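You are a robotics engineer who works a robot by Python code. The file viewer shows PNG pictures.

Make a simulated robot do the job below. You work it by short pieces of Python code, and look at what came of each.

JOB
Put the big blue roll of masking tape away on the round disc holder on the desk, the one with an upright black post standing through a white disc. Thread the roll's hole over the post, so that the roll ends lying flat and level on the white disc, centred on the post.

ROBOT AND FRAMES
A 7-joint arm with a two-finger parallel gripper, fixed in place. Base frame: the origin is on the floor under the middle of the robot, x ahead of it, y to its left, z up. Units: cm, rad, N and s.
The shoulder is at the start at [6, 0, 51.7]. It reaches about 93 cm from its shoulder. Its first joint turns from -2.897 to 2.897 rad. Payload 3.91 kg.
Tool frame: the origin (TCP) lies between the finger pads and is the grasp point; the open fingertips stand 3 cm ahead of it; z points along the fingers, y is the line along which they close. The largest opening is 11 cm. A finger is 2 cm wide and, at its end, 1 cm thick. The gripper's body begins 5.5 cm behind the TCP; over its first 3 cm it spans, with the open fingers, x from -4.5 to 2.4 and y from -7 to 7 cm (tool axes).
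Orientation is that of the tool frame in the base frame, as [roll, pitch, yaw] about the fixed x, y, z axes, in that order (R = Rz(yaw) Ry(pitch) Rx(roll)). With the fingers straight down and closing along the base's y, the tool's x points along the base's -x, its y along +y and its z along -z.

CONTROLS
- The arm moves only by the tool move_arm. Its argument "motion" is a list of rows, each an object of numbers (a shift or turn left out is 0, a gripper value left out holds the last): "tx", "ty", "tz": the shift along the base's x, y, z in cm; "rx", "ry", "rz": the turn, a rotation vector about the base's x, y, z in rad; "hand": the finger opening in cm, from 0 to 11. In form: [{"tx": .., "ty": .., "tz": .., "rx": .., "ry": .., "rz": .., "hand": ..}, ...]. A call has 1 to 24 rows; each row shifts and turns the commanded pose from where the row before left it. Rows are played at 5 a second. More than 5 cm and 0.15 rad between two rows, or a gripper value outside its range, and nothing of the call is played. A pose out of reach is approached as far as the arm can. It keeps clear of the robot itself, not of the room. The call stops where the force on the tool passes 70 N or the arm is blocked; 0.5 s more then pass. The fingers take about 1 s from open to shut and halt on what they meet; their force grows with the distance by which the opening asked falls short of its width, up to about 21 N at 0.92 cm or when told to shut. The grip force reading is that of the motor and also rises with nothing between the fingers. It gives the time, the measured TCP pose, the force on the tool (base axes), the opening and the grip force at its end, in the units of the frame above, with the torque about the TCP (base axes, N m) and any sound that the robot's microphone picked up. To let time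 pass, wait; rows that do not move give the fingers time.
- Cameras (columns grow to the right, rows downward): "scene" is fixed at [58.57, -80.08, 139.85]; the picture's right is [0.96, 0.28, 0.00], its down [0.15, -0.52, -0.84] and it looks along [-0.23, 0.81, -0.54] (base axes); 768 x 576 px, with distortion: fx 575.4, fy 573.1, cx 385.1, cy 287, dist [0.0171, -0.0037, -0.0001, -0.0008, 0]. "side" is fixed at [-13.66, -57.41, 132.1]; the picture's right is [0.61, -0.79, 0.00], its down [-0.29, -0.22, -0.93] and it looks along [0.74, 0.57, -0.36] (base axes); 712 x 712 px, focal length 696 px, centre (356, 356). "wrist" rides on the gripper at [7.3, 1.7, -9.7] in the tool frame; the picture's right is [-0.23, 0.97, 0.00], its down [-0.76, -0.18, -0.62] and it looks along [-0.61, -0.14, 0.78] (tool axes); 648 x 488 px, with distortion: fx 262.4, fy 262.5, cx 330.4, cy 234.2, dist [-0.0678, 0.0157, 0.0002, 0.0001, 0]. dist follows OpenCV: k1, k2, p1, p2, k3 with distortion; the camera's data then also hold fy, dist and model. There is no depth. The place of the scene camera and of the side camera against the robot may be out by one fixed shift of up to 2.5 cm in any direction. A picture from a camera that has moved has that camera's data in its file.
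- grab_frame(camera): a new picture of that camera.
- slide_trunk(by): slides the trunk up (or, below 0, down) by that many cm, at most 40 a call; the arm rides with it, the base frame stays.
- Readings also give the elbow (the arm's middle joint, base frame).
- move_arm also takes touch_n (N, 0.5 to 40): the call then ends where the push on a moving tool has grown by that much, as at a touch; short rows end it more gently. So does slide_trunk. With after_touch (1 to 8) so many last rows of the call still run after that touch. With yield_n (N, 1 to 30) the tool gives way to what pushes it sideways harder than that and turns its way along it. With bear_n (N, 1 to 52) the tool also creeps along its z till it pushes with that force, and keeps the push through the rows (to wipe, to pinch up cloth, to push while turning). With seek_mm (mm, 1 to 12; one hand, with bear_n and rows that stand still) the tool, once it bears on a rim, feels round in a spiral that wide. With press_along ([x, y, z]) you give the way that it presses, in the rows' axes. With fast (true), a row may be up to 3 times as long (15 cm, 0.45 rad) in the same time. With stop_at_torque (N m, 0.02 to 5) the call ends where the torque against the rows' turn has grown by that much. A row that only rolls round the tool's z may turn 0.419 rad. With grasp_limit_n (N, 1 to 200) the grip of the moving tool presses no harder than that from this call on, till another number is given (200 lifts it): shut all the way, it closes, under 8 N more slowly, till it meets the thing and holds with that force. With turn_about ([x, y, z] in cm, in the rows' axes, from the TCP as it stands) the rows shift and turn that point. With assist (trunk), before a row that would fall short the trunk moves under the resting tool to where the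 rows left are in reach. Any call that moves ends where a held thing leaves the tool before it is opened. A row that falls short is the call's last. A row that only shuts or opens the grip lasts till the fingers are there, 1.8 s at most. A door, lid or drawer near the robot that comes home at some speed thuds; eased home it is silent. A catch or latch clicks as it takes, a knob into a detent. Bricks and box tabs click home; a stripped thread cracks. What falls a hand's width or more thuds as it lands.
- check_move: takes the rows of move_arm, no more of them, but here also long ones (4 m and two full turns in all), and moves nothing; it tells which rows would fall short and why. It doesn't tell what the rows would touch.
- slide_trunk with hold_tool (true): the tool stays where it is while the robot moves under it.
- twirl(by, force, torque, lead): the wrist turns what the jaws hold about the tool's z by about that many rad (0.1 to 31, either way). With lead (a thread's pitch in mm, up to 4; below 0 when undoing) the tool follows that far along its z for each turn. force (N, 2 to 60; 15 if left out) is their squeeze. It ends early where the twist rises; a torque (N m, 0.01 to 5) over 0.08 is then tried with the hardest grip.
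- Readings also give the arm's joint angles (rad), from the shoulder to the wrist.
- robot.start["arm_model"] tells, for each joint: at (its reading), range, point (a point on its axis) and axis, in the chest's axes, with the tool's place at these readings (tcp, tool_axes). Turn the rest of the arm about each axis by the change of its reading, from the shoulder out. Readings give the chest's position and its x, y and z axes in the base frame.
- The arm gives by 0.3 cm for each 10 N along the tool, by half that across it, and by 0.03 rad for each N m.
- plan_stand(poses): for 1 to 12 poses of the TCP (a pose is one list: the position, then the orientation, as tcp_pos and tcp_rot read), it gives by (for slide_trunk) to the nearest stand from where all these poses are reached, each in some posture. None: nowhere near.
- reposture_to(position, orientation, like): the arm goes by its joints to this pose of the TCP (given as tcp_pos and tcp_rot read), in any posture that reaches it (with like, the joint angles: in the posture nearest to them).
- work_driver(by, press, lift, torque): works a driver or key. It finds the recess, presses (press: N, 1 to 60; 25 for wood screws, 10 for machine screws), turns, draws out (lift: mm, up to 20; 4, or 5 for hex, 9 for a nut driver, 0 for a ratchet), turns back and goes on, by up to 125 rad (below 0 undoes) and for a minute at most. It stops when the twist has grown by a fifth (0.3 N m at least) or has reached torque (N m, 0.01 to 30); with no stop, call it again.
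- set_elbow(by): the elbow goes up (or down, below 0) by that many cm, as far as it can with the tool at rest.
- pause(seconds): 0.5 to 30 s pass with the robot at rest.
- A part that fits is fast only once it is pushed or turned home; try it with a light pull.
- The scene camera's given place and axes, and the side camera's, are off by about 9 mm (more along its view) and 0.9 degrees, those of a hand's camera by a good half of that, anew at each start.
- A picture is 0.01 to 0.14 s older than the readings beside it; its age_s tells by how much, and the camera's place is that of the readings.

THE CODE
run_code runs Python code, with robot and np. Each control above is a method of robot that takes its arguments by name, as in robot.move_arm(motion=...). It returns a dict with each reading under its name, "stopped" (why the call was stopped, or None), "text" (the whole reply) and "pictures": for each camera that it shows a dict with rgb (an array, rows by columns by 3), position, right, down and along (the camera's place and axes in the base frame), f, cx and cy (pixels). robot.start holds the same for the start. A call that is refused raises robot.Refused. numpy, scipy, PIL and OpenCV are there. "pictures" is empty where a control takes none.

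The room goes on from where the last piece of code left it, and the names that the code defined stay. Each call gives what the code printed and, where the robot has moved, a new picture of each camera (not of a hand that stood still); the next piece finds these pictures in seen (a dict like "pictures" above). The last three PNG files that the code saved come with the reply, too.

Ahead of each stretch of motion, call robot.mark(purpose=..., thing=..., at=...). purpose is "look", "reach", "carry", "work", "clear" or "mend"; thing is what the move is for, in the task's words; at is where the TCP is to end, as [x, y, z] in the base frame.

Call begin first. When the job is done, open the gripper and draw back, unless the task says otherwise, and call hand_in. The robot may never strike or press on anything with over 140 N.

Request:
begin()

```text
The code runs in /workdir/runs/start0.
t: 0.0
tcp_pos: [32.8, -7.4, 83.17]
tcp_rot: [-3.139, 0.0, 3.141]
ft_force: [-0.4, 0.9, 0.4]
wrist_torque: [0.01, -0.01, -0.01]
finger_gap: 11.0
grasp_force: 0.0
joint angles: [0.386, -0.204, 0.086, 1.45, 0.017, 1.894, -0.297]
elbow: [2.4, 1.64, 89.38]
trunk travel left (down, up): [-7.2, 11.8]
chest position: [-0.08, 0.08, 51.61]
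chest axes: [[1.0, 0.0, -0.0004], [0.0, 1.0, -0.0009], [0.0004, 0.0009, 1.0]]
at 0 s; pictures: scene, wrist, side
```

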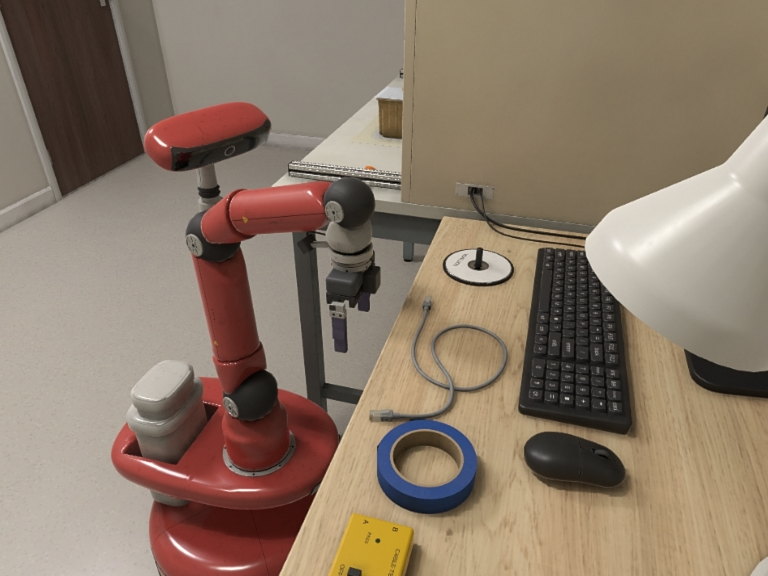

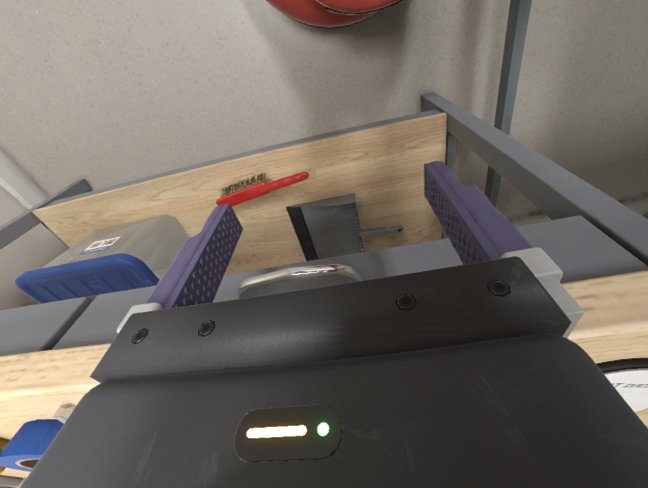

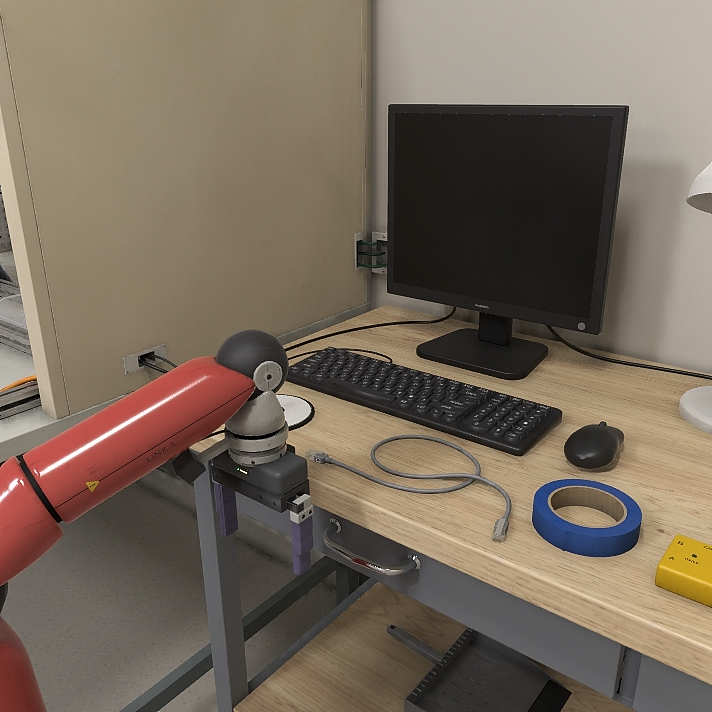

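```python
from PIL import Image
import cv2, os
S=robot.start
print({k:v for k,v in S.items() if k!='pictures'})
for n,p in S['pictures'].items():
    print(n,{k:v for k,v in p.items() if k!='rgb'})
def crop(p,box,s,name):
    im=Image.fromarray(p['rgb']).crop(box)
    im=im.resize((im.width*s,im.height*s),Image.BICUBIC); im.save(name)
P0=S['pictures']
crop(P0['scene'],(360,400,500,530),7,'a.png')
crop(P0['scene'],(430,230,530,300),10,'b.png')
crop(P0['side'],(520,465,660,570),7,'c.png')
```

```text
{'stopped': None, 'text': 't: 0.0\ntcp_pos: [32.8, -7.4, 83.17]\ntcp_rot: [-3.139, 0.0, 3.141]\nft_force: [-0.4, 0.9, 0.4]\nwrist_torque: [0.01, -0.01, -0.01]\nfinger_gap: 11.0\ngrasp_force: 0.0\njoint angles: [0.386, -0.204, 0.086, 1.45, 0.017, 1.894, -0.297]\nelbow: [2.4, 1.64, 89.38]\ntrunk travel left (down, up): [-7.2, 11.8]\nchest position: [-0.08, 0.08, 51.61]\nchest axes: [[1.0, 0.0, -0.0004], [0.0, 1.0, -0.0009], [0.0004, 0.0009, 1.0]]', 't': 0.0, 'tcp_pos': [32.8, -7.4, 83.17], 'tcp_rot': [-3.139, 0.0, 3.141], 'ft_force': [-0.4, 0.9, 0.4], 'wrist_torque': [0.01, -0.01, -0.01], 'finger_gap': 11.0, 'grasp_force': 0.0, 'joint angles': [0.386, -0.204, 0.086, 1.45, 0.017, 1.894, -0.297], 'elbow': [2.4, 1.64, 89.38], 'trunk travel left (down, up)': [-7.2, 11.8], 'chest position': [-0.08, 0.08, 51.61], 'chest axes': [[1.0, 0.0, -0.0004], [0.0, 1.0, -0.0009], [0.0004, 0.0009, 1.0]], 'arm_model': {'at': [0.38624, -0.20351, 0.08465, 1.45089, 0.01798, 1.89333, -0.29758], 'range': [[-2.86234, 2.86234], [-1.46608, 2.05949], [-2.56563, 2.56563], [0.03491, 2.56563], [-2.86234, 2.86234], [-2.00713, 2.00713], [-3.00197, 3.00197]], 'point': [[5.99, -0.03, -16.73], [5.98, -0.05, 0.02], [3.87, 0.8, 11.02], [2.51, 1.67, 37.46], [11.41, -0.99, 44.57], [32.71, -7.53, 52.02], [32.71, -7.53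, 45.02]], 'axis': [[0.0004, 0.0009, -1.0], [0.3767, 0.9263, 0.001], [-0.1876, 0.0753, 0.9794], [0.2986, 0.9542, -0.0161], [0.9066, -0.2783, 0.3172], [0.2932, 0.956, 0.0009], [0.0004, 0.0008, -1.0]], 'slides': [False, False, False, False, False, False, False], 'tcp': [32.72, -7.51, 31.52], 'tool_axes': [[-1.0, 0.0001, -0.0004], [0.0001, 1.0, 0.0008], [0.0004, 0.0008, -1.0]]}}
scene {'position': array([ 58.57, -80.08, 139.85]), 'right': array([0.961 , 0.2764, 0.    ]), 'down': array([ 0.1503, -0.5226, -0.8393]), 'along': array([-0.232 ,  0.8066, -0.5437]), 'f': 575.4, 'cx': 385.1, 'cy': 287.0, 'fy': 573.1, 'dist': array([ 0.0171, -0.0037, -0.0001, -0.0008,  0.    ]), 'model': 'radial', 'age_s': 0.083}
wrist {'position': array([25.56, -5.81, 92.75]), 'right': array([ 2.262e-01,  9.741e-01, -1.000e-04]), 'down': array([ 0.7615, -0.1769,  0.6235]), 'along': array([ 0.6073, -0.1411, -0.7819]), 'f': 262.4, 'cx': 330.4, 'cy': 234.2, 'fy': 262.5, 'dist': array([-0.0678,  0.0157,  0.0002,  0.0001,  0.    ]), 'model': 'radial', 'age_s': 0.02}
side {'position': array([-13.66, -57.41, 132.1 ]), 'right': array([ 0.6124, -0.7905,  0.    ]), 'down': array([-0.2865, -0.2219, -0.932 ]), 'along': array([ 0.7368,  0.5708, -0.3624]), 'f': 695.9, 'cx': 356.0, 'cy': 356.0, 'age_s': 0.086}
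at 0 s; pictures: a.png, b.png, c.png
```

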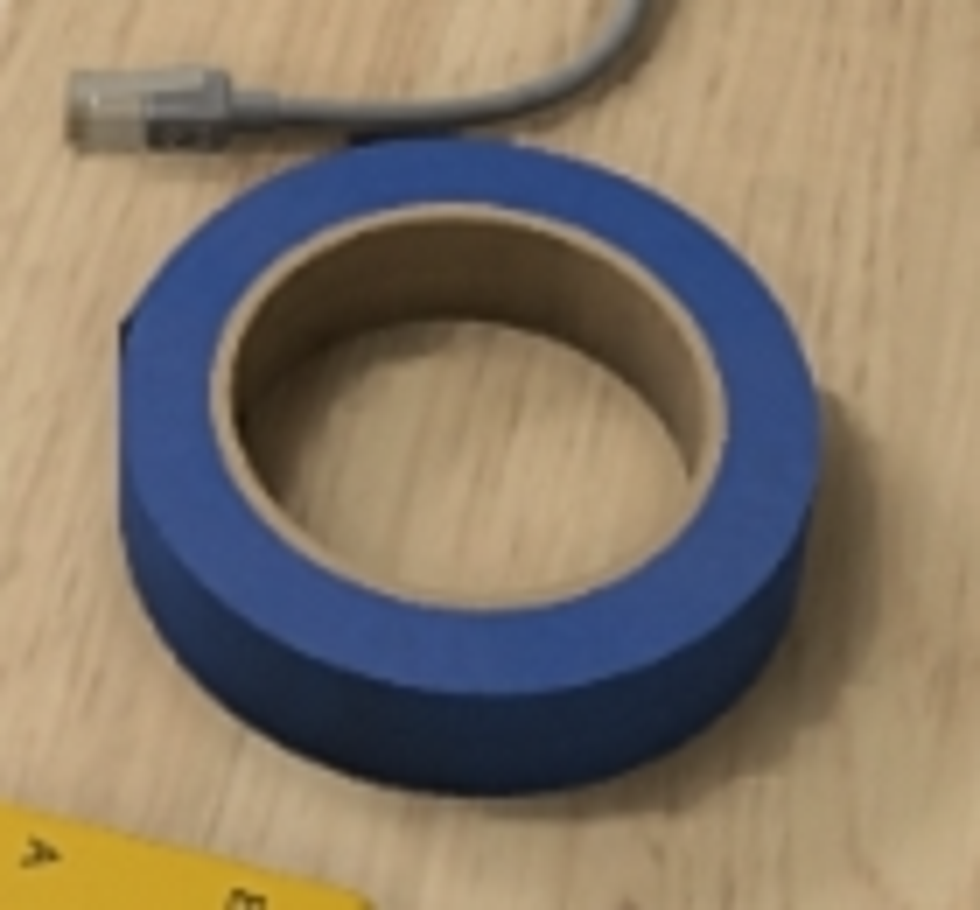

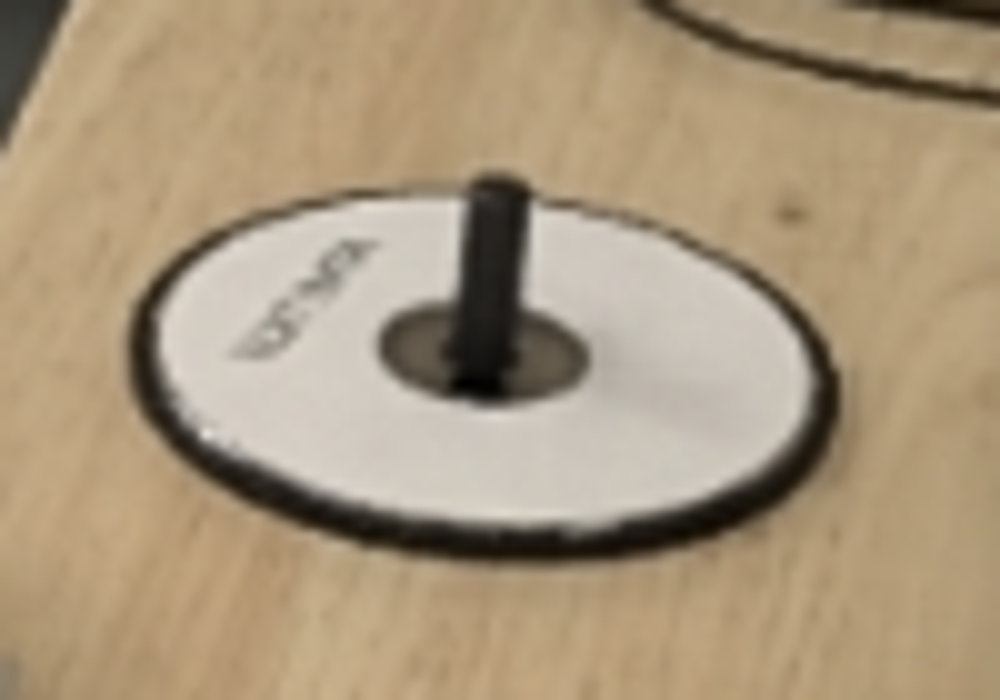

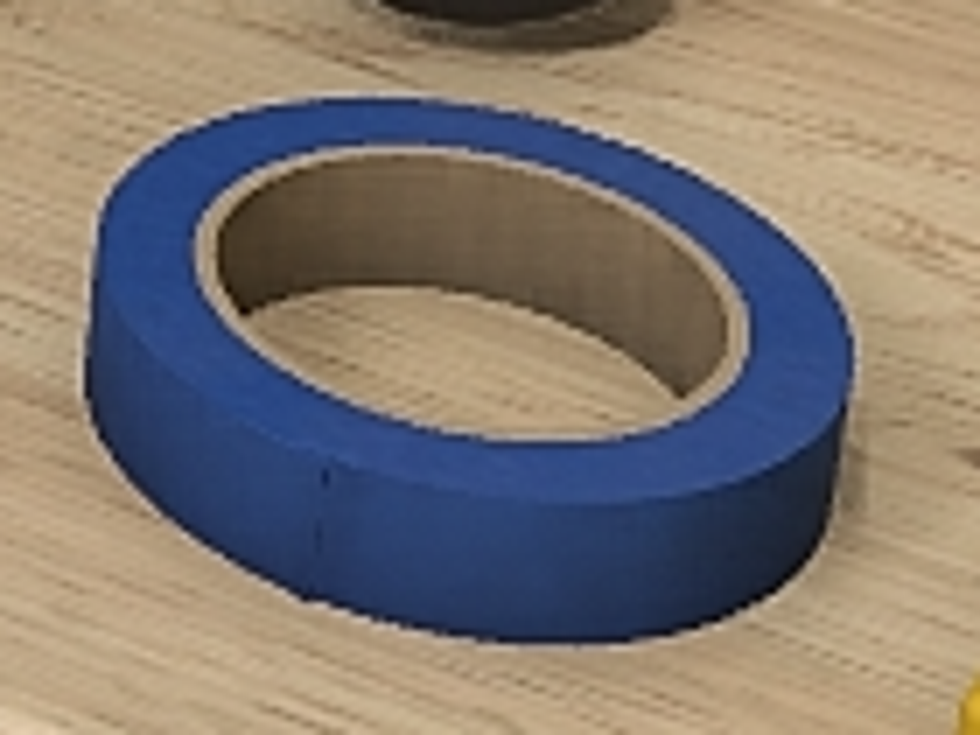

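```python
from scipy.spatial.transform import Rotation as Rot
from scipy.optimize import least_squares
def K(p): return np.array([[p['f'],0,p['cx']],[0,p.get('fy',p['f']),p['cy']],[0,0,1]])
def D(p): return np.array(p.get('dist',np.zeros(5)),float)
def RM(p):
    M=np.array([p['right'],p['down'],p['along']]).T
    u,s,vt=np.linalg.svd(M); return u@vt
def ray(p,uv):
    x=cv2.undistortPointsIter(np.array([[uv]],float),K(p),D(p),None,None,(3,100,1e-9))[0,0]
    d=RM(p)@np.array([x[0],x[1],1]); return np.array(p['position'],float),d/np.linalg.norm(d)
def proj(p,X):
    X=np.atleast_2d(np.array(X,float)); Xc=(X-p['position'])@RM(p)
    return cv2.projectPoints(Xc,np.zeros(3),np.zeros(3),K(p),D(p))[0][:,0]
def tri(obs):
    A=np.zeros((3,3));b=np.zeros(3);rs=[ray(p,uv) for p,uv in obs]
    for o,d in rs:
        M=np.eye(3)-np.outer(d,d);A+=M;b+=M@o
    X=np.linalg.solve(A,b)
    return X,[np.linalg.norm(np.cross(X-o,d)) for o,d in rs]
def onz(p,uv,z):
    o,d=ray(p,uv); return o+d*(z-o[2])/d[2]
np.set_printoptions(precision=2,suppress=True)
sc,sd,wr=P0['scene'],P0['side'],P0['wrist']
print('roll top',tri([(sc,(360+468/7-.5,400+405/7-.5)),(sd,(520+472/7-.5,465+290/7-.5))]))
print('plug1',tri([(sc,(371,415)),(sd,(498,540))]))
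print('plug2',tri([(sc,(428,298)),(sd,(309,455))]))
print('wheel',tri([(sc,(601,452)),(sd,(603,424))]))
for c in (sc,sd,wr):
    print(proj(c,[[32.8,-7.4-6,80.17],[32.8,-7.4+6,80.17]]))
crop(sc,(305,240,405,370),8,'a.png')
crop(sd,(190,420,340,590),6,'b.png')
crop(wr,(0,0,648,488),2,'c.png')
```

```text
roll top (array([ 51.19, -38.2 ,  90.47]), [np.float64(0.05550124829544483), np.float64(0.05550124829543886)])
plug1 (array([ 42.94, -32.08,  88.34]), [np.float64(0.10370181770758641), np.float64(0.10370181770758694)])
plug2 (array([44.12, -5.1 , 88.44]), [np.float64(0.029560383960434023), np.float64(0.029560383960451436)])
wheel (array([ 69.06, -33.41,  91.62]), [np.float64(0.030317996112632747), np.float64(0.030317996112647856)])
[[345.55 357.71]
 [368.06 315.7 ]]
[[299.58 581.43]
 [226.48 541.47]]
[[232.69 217.43]
 [443.05 175.17]]
at 0 s; pictures: a.png, b.png, c.png
```

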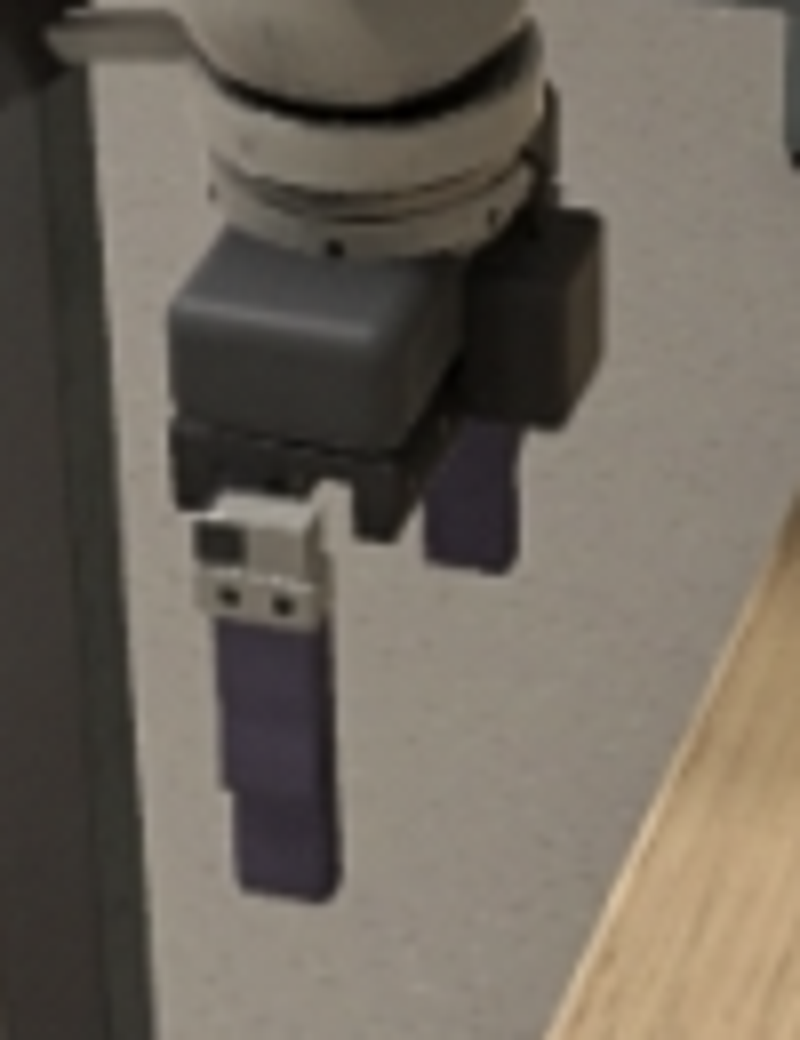

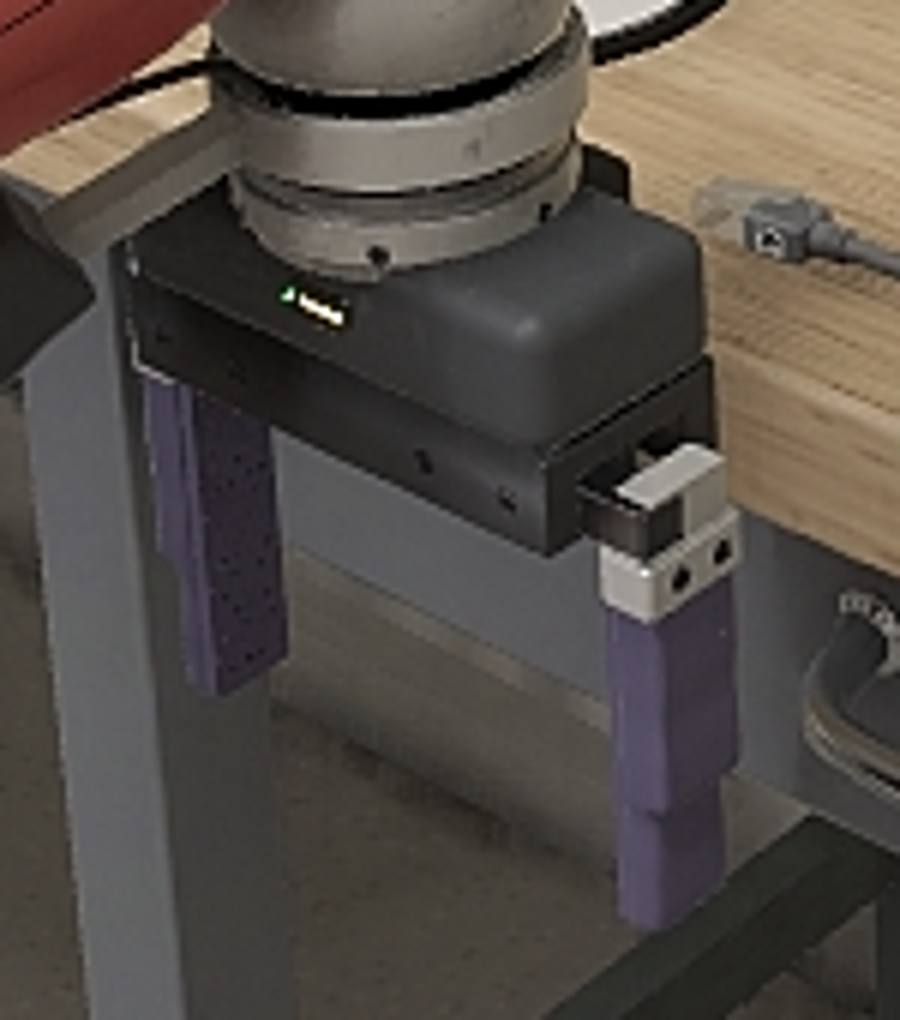

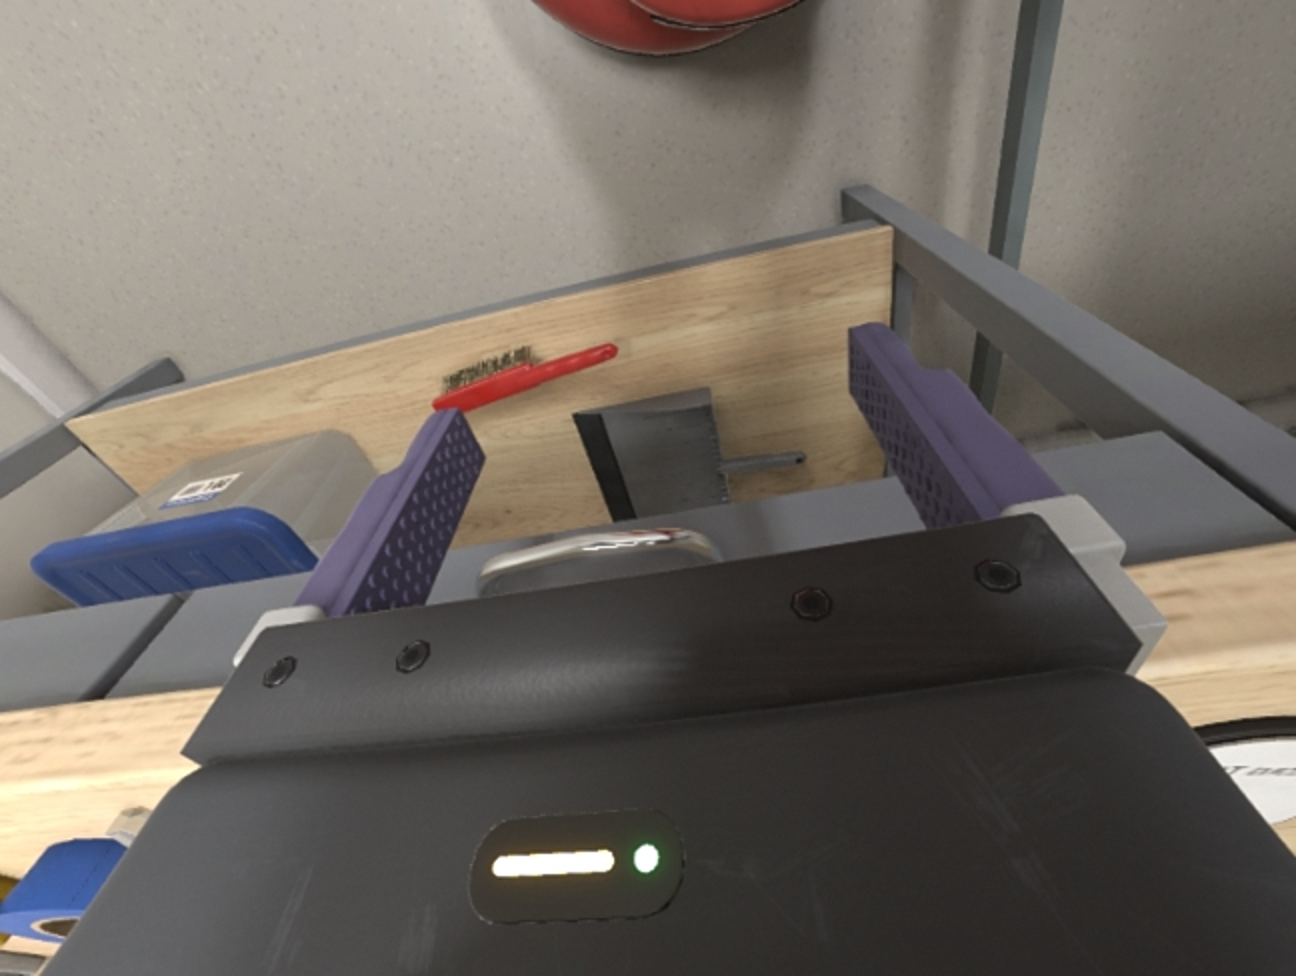

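```python
def c(box,s,u,v): return (box[0]+u/s-.5,box[1]+v/s-.5)
bs=(305,240);bd=(190,420)
# near finger, outer face bottom middle ; far finger inner face bottom middle
X1=tri([(sc,c(bs,8,283,897)),(sd,c(bd,6,692,915))]);print(X1,X1[0]-[32.8,-13.9,80.17])
X2=tri([(sc,c(bs,8,467,570)),(sd,c(bd,6,254,678))]);print(X2,X2[0]-[32.8,-1.9,80.17])
print(tri([(sc,c(bs,8,229,595)),(sd,c(bd,6,680,580))]),tri([(sc,c(bs,8,283,604)),(sd,c(bd,6,723,551))]))
# roll
b1=(360,400);b2=(520,465)
for z in (90.47,):
    print([onz(sc,c(b1,7,*u),z) for u in [(120,400),(820,420),(480,692),(450,135),(232,395),(705,410),(480,597),(455,220)]])
    print([onz(sd,c(b2,7,*u),z) for u in [(98,230),(855,355),(600,502),(380,97),(217,250),(728,335)]])
for z in (87.5,88,88.5):
    print(z,onz(sc,c(b1,7,480,797),z),onz(sd,c(b2,7,580,645),z))
b3=(430,230)
for z in (88,88.5,89):
    print(z,[onz(sc,c(b3,10,*u),z) for u in [(484,353),(157,335),(815,385),(520,527),(450,195)]])
print('edge',[onz(sc,u,88) for u in [(443,217),(281,574)]])
print('lamp',tri([(sc,(586,243)),(sd,(687,199))]))
```

```text
(array([ 32.38, -14.64,  82.32]), [np.float64(0.007433795290562094), np.float64(0.007433795290552851)]) [-0.42 -0.74  2.15]
(array([32.42, -3.  , 82.33]), [np.float64(0.05610594979436947), np.float64(0.0561059497943744)]) [-0.38 -1.1   2.16]
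(array([ 31.86, -15.14,  89.94]), [np.float64(0.08472611504269069), np.float64(0.08472611504268848)]) (array([ 32.95, -15.18,  89.98]), [np.float64(0.0844002615581627), np.float64(0.08440026155817884)])
[array([ 46.  , -39.66,  90.47]), array([ 56.46, -37.06,  90.47]), array([ 52.49, -43.31,  90.47]), array([ 49.66, -32.81,  90.47]), array([ 47.64, -39.09,  90.47]), array([ 54.72, -37.36,  90.47]), array([ 52.14, -41.71,  90.47]), array([ 50.16, -34.62,  90.47])]
[array([ 49.33, -32.96,  90.47]), array([ 53.06, -43.27,  90.47]), array([ 47.15, -41.54,  90.47]), array([ 55.8 , -34.92,  90.47]), array([ 49.93, -34.64,  90.47]), array([ 52.43, -41.61,  90.47])]
87.5 [ 52.52 -42.88  87.5 ] [ 47.89 -41.37  87.5 ]
88 [ 52.58 -43.24  88.  ] [ 47.2  -41.55  88.  ]
88.5 [ 52.64 -43.59  88.5 ] [ 46.51 -41.73  88.5 ]
88 [array([50.17,  8.3 , 88.  ]), array([44.51,  7.32, 88.  ]), array([55.88,  8.8 , 88.  ]), array([51.59,  2.74, 88.  ]), array([48.73, 13.84, 88.  ])]
88.5 [array([50.25,  7.45, 88.5 ]), array([44.65,  6.48, 88.5 ]), array([55.91,  7.94, 88.5 ]), array([51.66,  1.94, 88.5 ]), array([48.82, 12.94, 88.5 ])]
89 [array([50.33,  6.59, 89.  ]), array([44.78,  5.64, 89.  ]), array([55.93,  7.08, 89.  ]), array([51.72,  1.14, 89.  ]), array([48.92, 12.03, 89.  ])]
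edge [array([40.52, 25.46, 88.  ]), array([ 40.79, -53.33,  88.  ])]
lamp (array([ 62.37, -40.74, 120.78]), [np.float64(0.8247611621702557), np.float64(0.8247611621702836)])
at 0 s; pictures: none, as the robot has not moved
```

```python
OFF=np.array([-0.4,-0.92,2.15])
def fix(p):
    q=dict(p);q['position']=np.array(p['position'])-OFF;return q
def ortho(p,z,x0,x1,y0,y1,s,name=None):
    # picture: up=+x, left=+y
    xs=np.arange(x1,x0,-1/s);ys=np.arange(y1,y0,-1/s)
    XX,YY=np.meshgrid(xs,ys,indexing='ij')
    uv=proj(p,np.c_[XX.ravel(),YY.ravel(),np.full(XX.size,z)]).reshape(*XX.shape,2).astype(np.float32)
    im=cv2.remap(np.ascontiguousarray(p['rgb']),uv[...,0],uv[...,1],cv2.INTER_CUBIC)
    for x in range(int(np.ceil(x0/5))*5,int(x1)+1,5):
        r=int((x1-x)*s);cv2.line(im,(0,r),(im.shape[1],r),(0,255,0),1);cv2.putText(im,f'x{x}',(2,r-2),0,.45,(255,0,0),1)
    for y in range(int(np.ceil(y0/5))*5,int(y1)+1,5):
        r=int((y1-y)*s);cv2.line(im,(r,0),(r,im.shape[0]),(0,255,0),1);cv2.putText(im,f'y{y}',(r+2,12),0,.45,(255,0,0),1)
    if name: Image.fromarray(im).save(name)
    return im
ortho(fix(sc),86.2,36,72,-55,30,14,'a.png')
ortho(fix(sd),86.2,36,72,-55,30,14,'b.png')
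print(robot.check_move(motion=[{'tz':10,'ty':-4},{'tx':18.8,'ty':-21.3,'tz':3},{'tz':-7},{'tz':8},{'ty':45.5,'tx':-1},{'tz':-8}])['text'])
s_=fix(sc)
ctr=onz(s_,c(b3,10,484,353),86.45);print(ctr)
for h in (2,3,4,5): print(h,(proj(s_,ctr+[0,0,h])[0]+.5-b3)*10)
```

```text
would fall short: row 1, 2, 3, 4, 5, 6 (row 1: joint 6 at its end (1 is at the shoulder); short by 6.7 cm and 0.0 rad; the last pose is in reach with the trunk moved by 10.0 cm; with assist the robot looks for a place from which the rows are in reach)
[50.67  8.2  86.45]
2 [494.2  253.52]
3 [499.39 202.96]
4 [504.64 151.83]
5 [509.95 100.12]
at 0 s; pictures: scene, wrist, side, a.png, b.png
```

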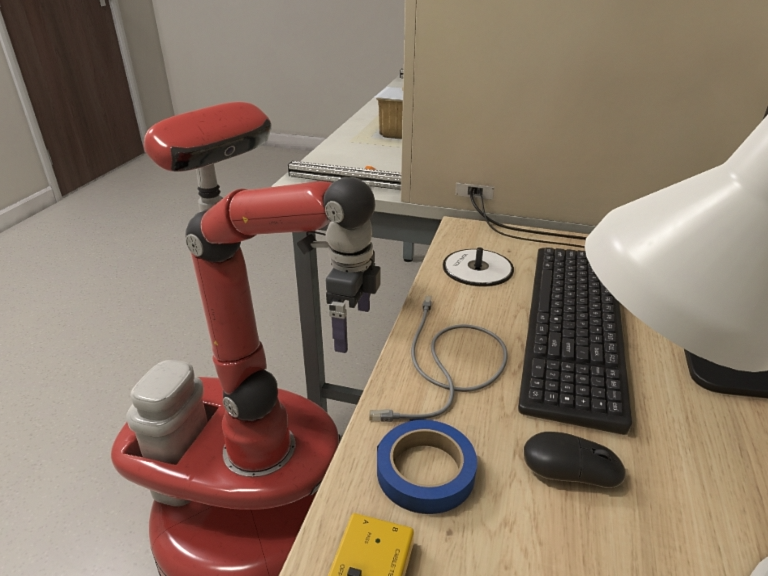

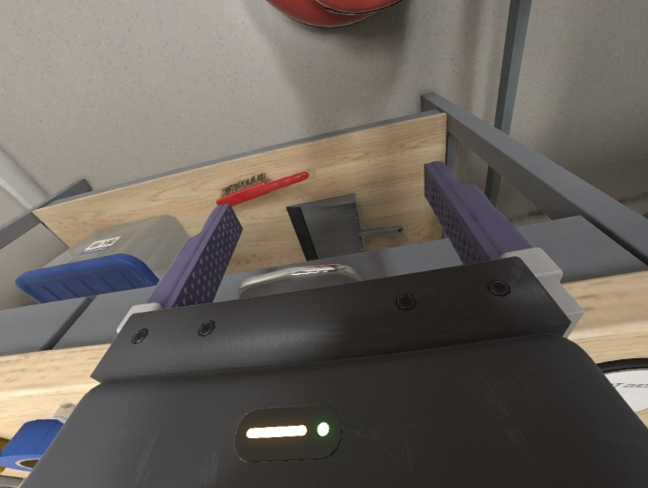

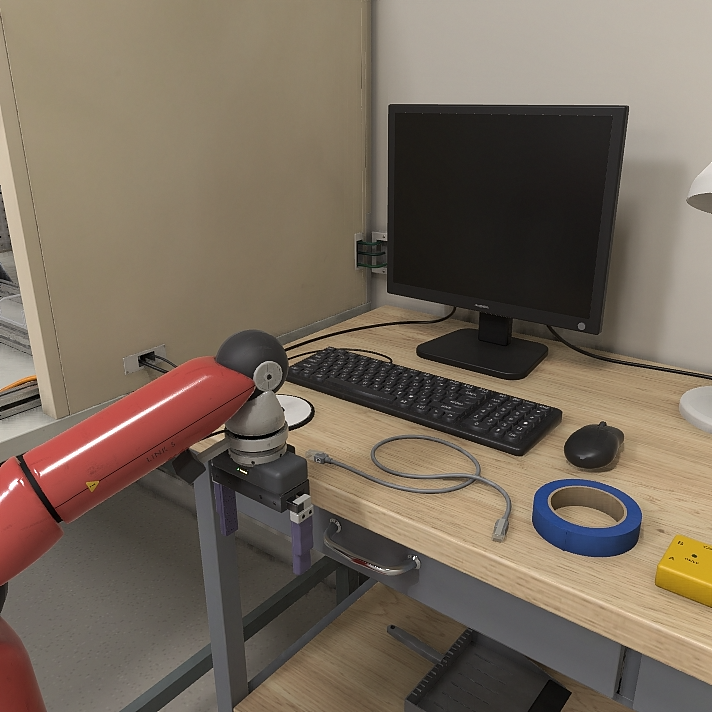

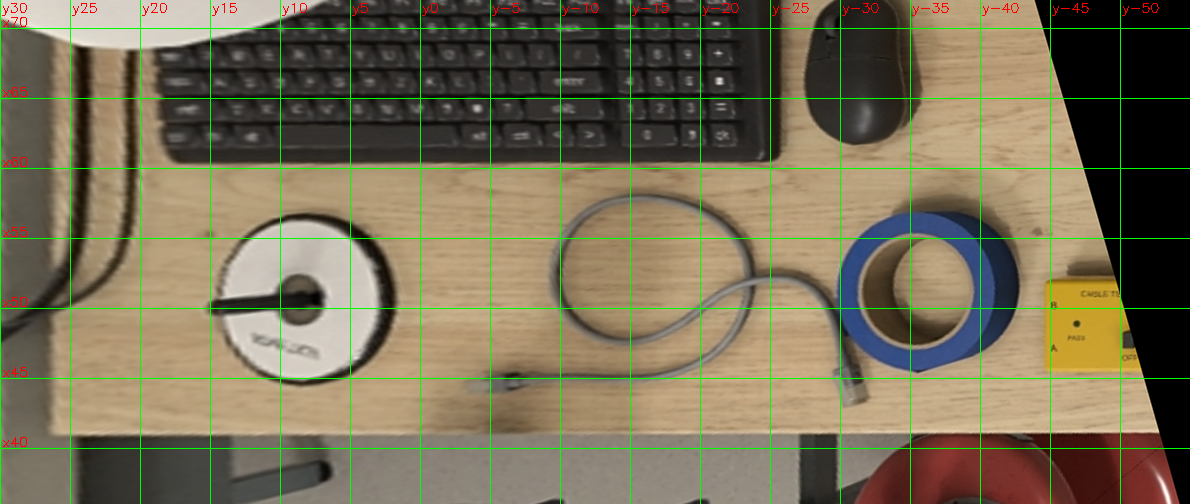

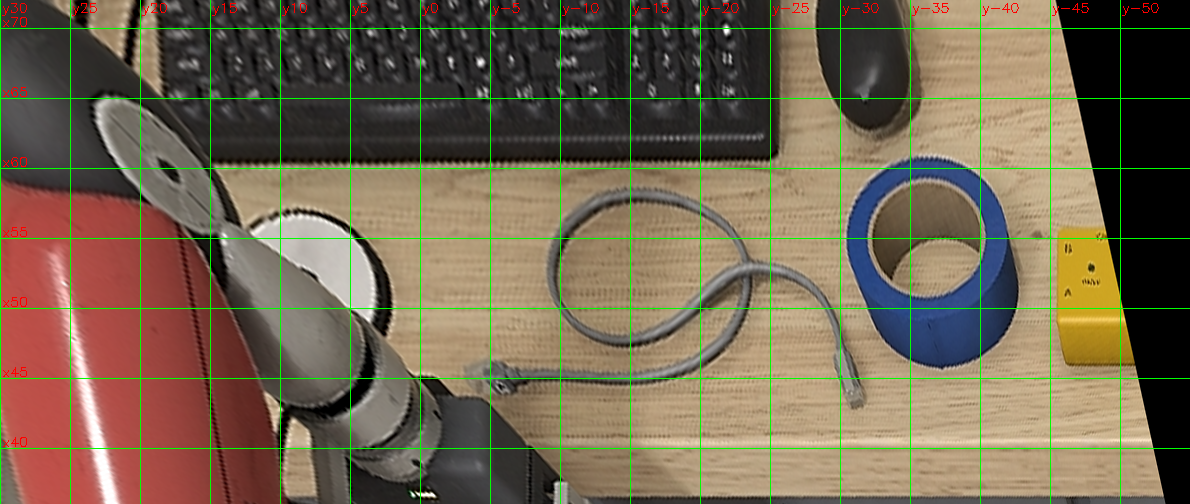

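```python
R0=Rot.from_matrix(np.diag([-1.,1,-1]))
def ori(tilt,yaw): return Rot.from_euler('z',yaw)*Rot.from_euler('y',-tilt)*R0
TILT,YAW=0.45,-0.2
Rg=ori(TILT,YAW); print(Rg.as_matrix())
def tcp_for(center_xy,zbot,R=Rg,rad=4.47,tip_h=0.85):
    M=R.as_matrix(); y=M[:,1]; z=M[:,2]; f=np.array([z[0],z[1],0]); f/=np.linalg.norm(f)
    tip=np.array([center_xy[0],center_xy[1],zbot+tip_h])+y*rad+f*0.5
    return tip-3*z
G=tcp_for((51.6,-37.3),85.9); H=tcp_for((50.67,8.2),86.45)
e=list(Rg.as_euler('xyz'))
print(G,H)
ps=robot.plan_stand(poses=[list(map(float,list(p)+e)) for p in (G,G+[0,0,6],H,H+[0,0,7])])
print(ps['text'])
robot.mark(purpose='reach',thing='blue roll of masking tape',at=[float(v) for v in G])
r=robot.slide_trunk(by=11.0); print(r['text'])
def pose(r): return np.array(r['tcp_pos'],float),Rot.from_euler('xyz',r['tcp_rot'])
def rows_from(p0,Ra,pts):
    rows=[]
    for p,R,h in pts:
        d=np.array(p)-p0; rv=(R*Ra.inv()).as_rotvec()
        row=dict(tx=float(d[0]),ty=float(d[1]),tz=float(d[2]),rx=float(rv[0]),ry=float(rv[1]),rz=float(rv[2]))
        if h is not None: row['hand']=float(h)
        rows.append(row);p0=np.array(p);Ra=R
    return rows
p,R=pose(r)
print(robot.check_move(motion=rows_from(p,R,[(q,Rg,None) for q in (G+[0,0,5],G,G+[0,0,5],H+[0,0,6],H)]))['text'])
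```

```text
[[-0.88  0.2   0.43]
 [ 0.18  0.98 -0.09]
 [-0.43  0.   -0.9 ]]
[ 51.7  -32.76  89.45] [50.77 12.74 90.  ]
by: None
t: 1.9
tcp_pos: [32.69, -7.35, 94.12]
tcp_rot: [-3.139, 0.0, 3.141]
ft_force: [0.4, 0.6, 0.6]
wrist_torque: [0.01, -0.02, 0.02]
finger_gap: 11.0
grasp_force: 0.1
joint angles: [0.389, -0.204, 0.087, 1.452, 0.017, 1.894, -0.298]
elbow: [2.55, 1.83, 100.16]
trunk travel left (down, up): [-18.2, 0.8]
chest position: [0.01, -0.04, 62.62]
chest axes: [[1.0, 0.0, -0.0004], [0.0, 1.0, -0.0009], [0.0004, 0.0009, 1.0]]
every row is in reach
at 2 s; pictures: scene, wrist, side
```

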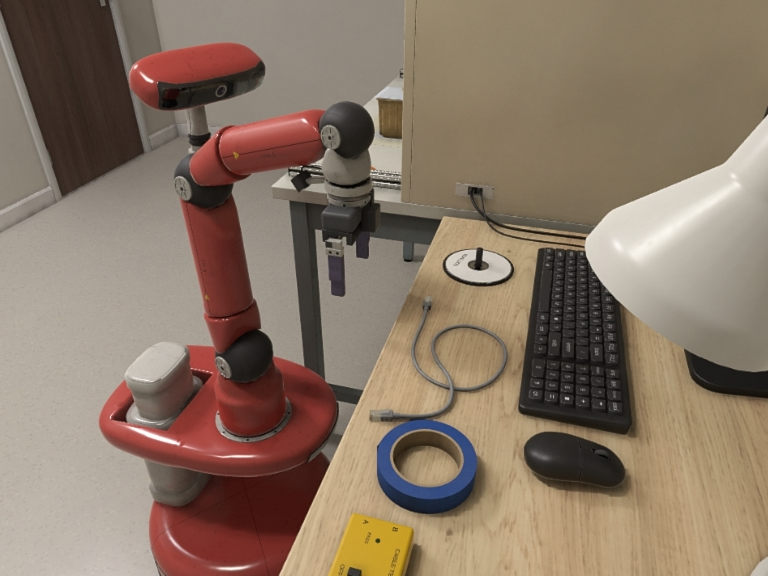

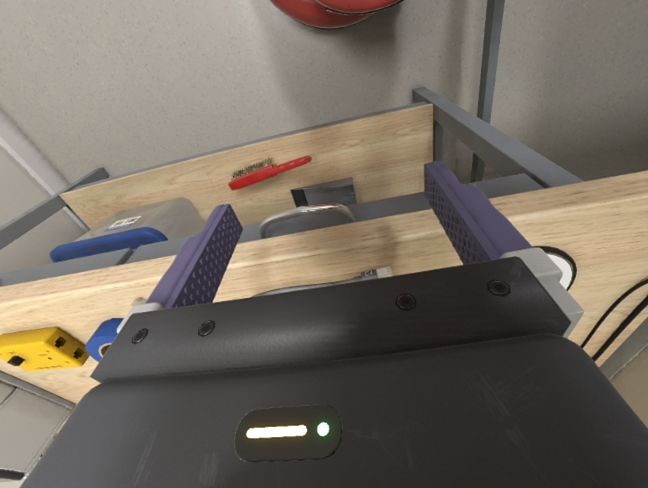

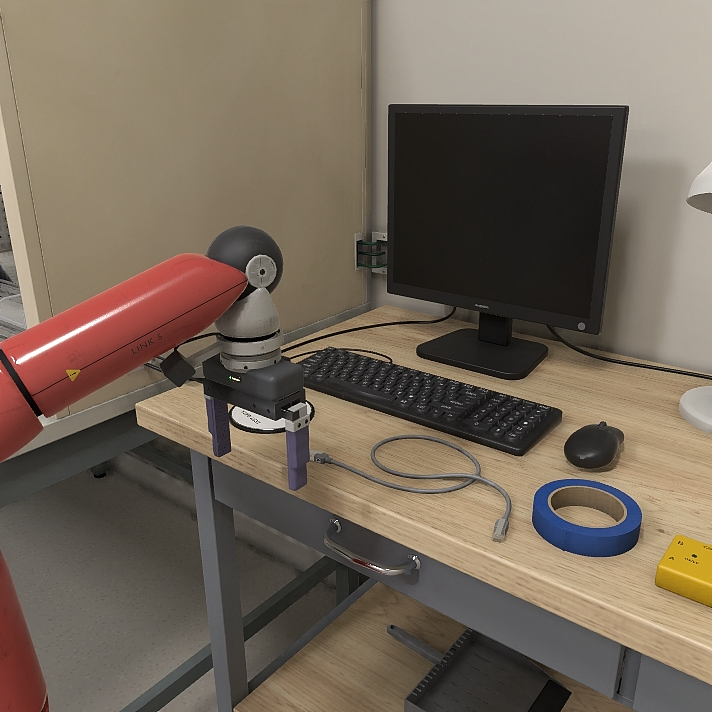

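```python
P1=dict(seen); r1=r
def ease(n):
    t=np.arange(1,n+1)/n; return 0.5-0.5*np.cos(np.pi*t)
def line(r,p1,R1,n,h0=None,h1=None):
    p,R=pose(r); rv=(R1*R.inv()).as_rotvec()
    pts=[(p+(np.array(p1)-p)*s,Rot.from_rotvec(rv*s)*R,None if h1 is None else h0+(h1-h0)*s) for s in ease(n)]
    return rows_from(p,R,pts)
hov=G+[-0.5,0.1,4.5]
rows=line(r,hov,Rg,13,11,3.8)
ck=robot.check_move(motion=rows)['text'];print(ck)
if 'every row' in ck:
    r=robot.move_arm(motion=rows);print(r['text'],r['stopped'])
```

```text
every row is in reach
t: 5.5
tcp_pos: [51.4, -32.56, 93.89]
tcp_rot: [3.138, 0.446, 2.942]
ft_force: [-0.1, 0.3, 0.6]
wrist_torque: [-0.01, 0.0, -0.04]
finger_gap: 3.92
grasp_force: 0.1
joint angles: [0.628, 0.375, -0.134, 0.812, 0.278, 1.566, -0.49]
elbow: [19.56, -10.39, 95.96]
joints allow a turn about the tool's z of: [3.665, -2.618]
trunk travel left (down, up): [-18.2, 0.8]
chest position: [0.13, -0.04, 62.61]
chest axes: [[1.0, 0.0, -0.0017], [0.0, 1.0, 0.0005], [0.0017, -0.0005, 1.0]] None
at 6 s; pictures: scene, wrist, side
```

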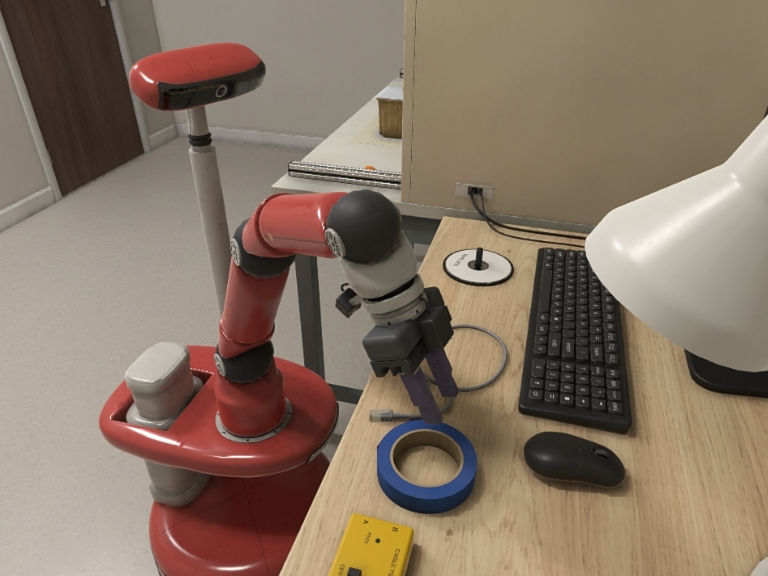

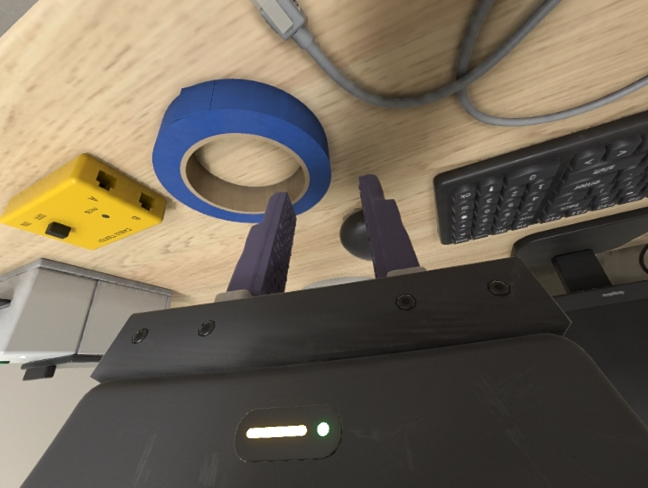

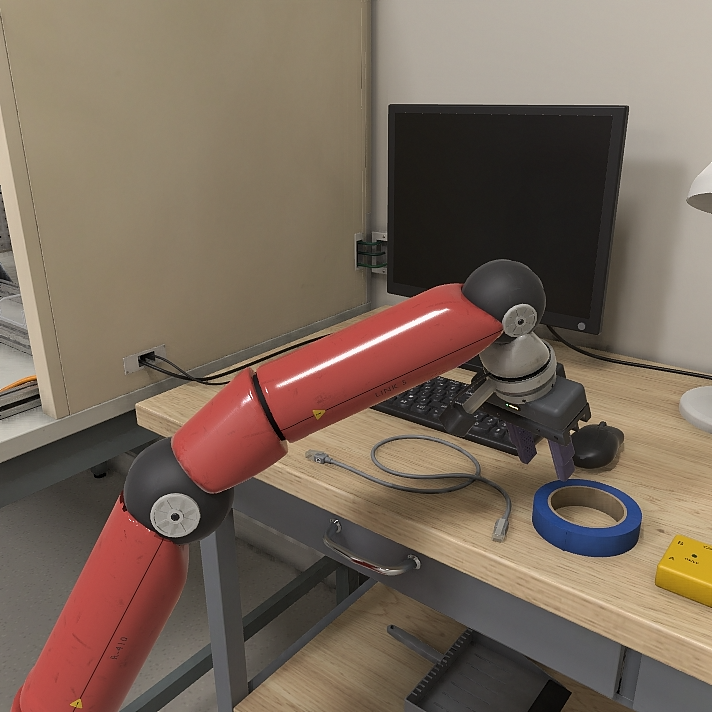

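```python
P2=dict(seen); r2=r
def tips(r):
    p,R=pose(r);g=r['finger_gap']/2
    return np.array([p+R.apply([x,s*(g+t),3]) for s in (-1,1) for x,t in ((1,0),(1,1),(-1,1),(-1,0))])
def circ(cx,cy,z,rad,n=48):
    a=np.linspace(0,2*np.pi,n,endpoint=False);return np.c_[cx+rad*np.cos(a),cy+rad*np.sin(a),np.full(n,z)]
def over(p,box,s,sets,name):
    im=Image.fromarray(p['rgb']).crop(box); im=np.array(im.resize((im.width*s,im.height*s),Image.BICUBIC))
    im=(255*(im/255.)**0.75).astype(np.uint8)
    for X,col in sets:
        for u in proj(p,X): cv2.circle(im,(int((u[0]+.5-box[0])*s),int((u[1]+.5-box[1])*s)),2,col,-1)
    Image.fromarray(im).save(name)
sets=[(tips(r2),(0,255,0)),(np.r_[circ(51.6,-37.3,88.3,5.45),circ(51.6,-37.3,88.3,3.7),circ(51.6,-37.3,85.9,5.45)],(255,0,0))]
over(fix(P2['scene']),(360,360,500,520),7,sets,'a.png')
over(fix(P2['side']),(495,420,655,570),7,sets,'b.png')
over(P2['wrist'],(140,60,420,270),4,sets,'c.png')
```

```text
at 6 s; pictures: a.png, b.png, c.png
```

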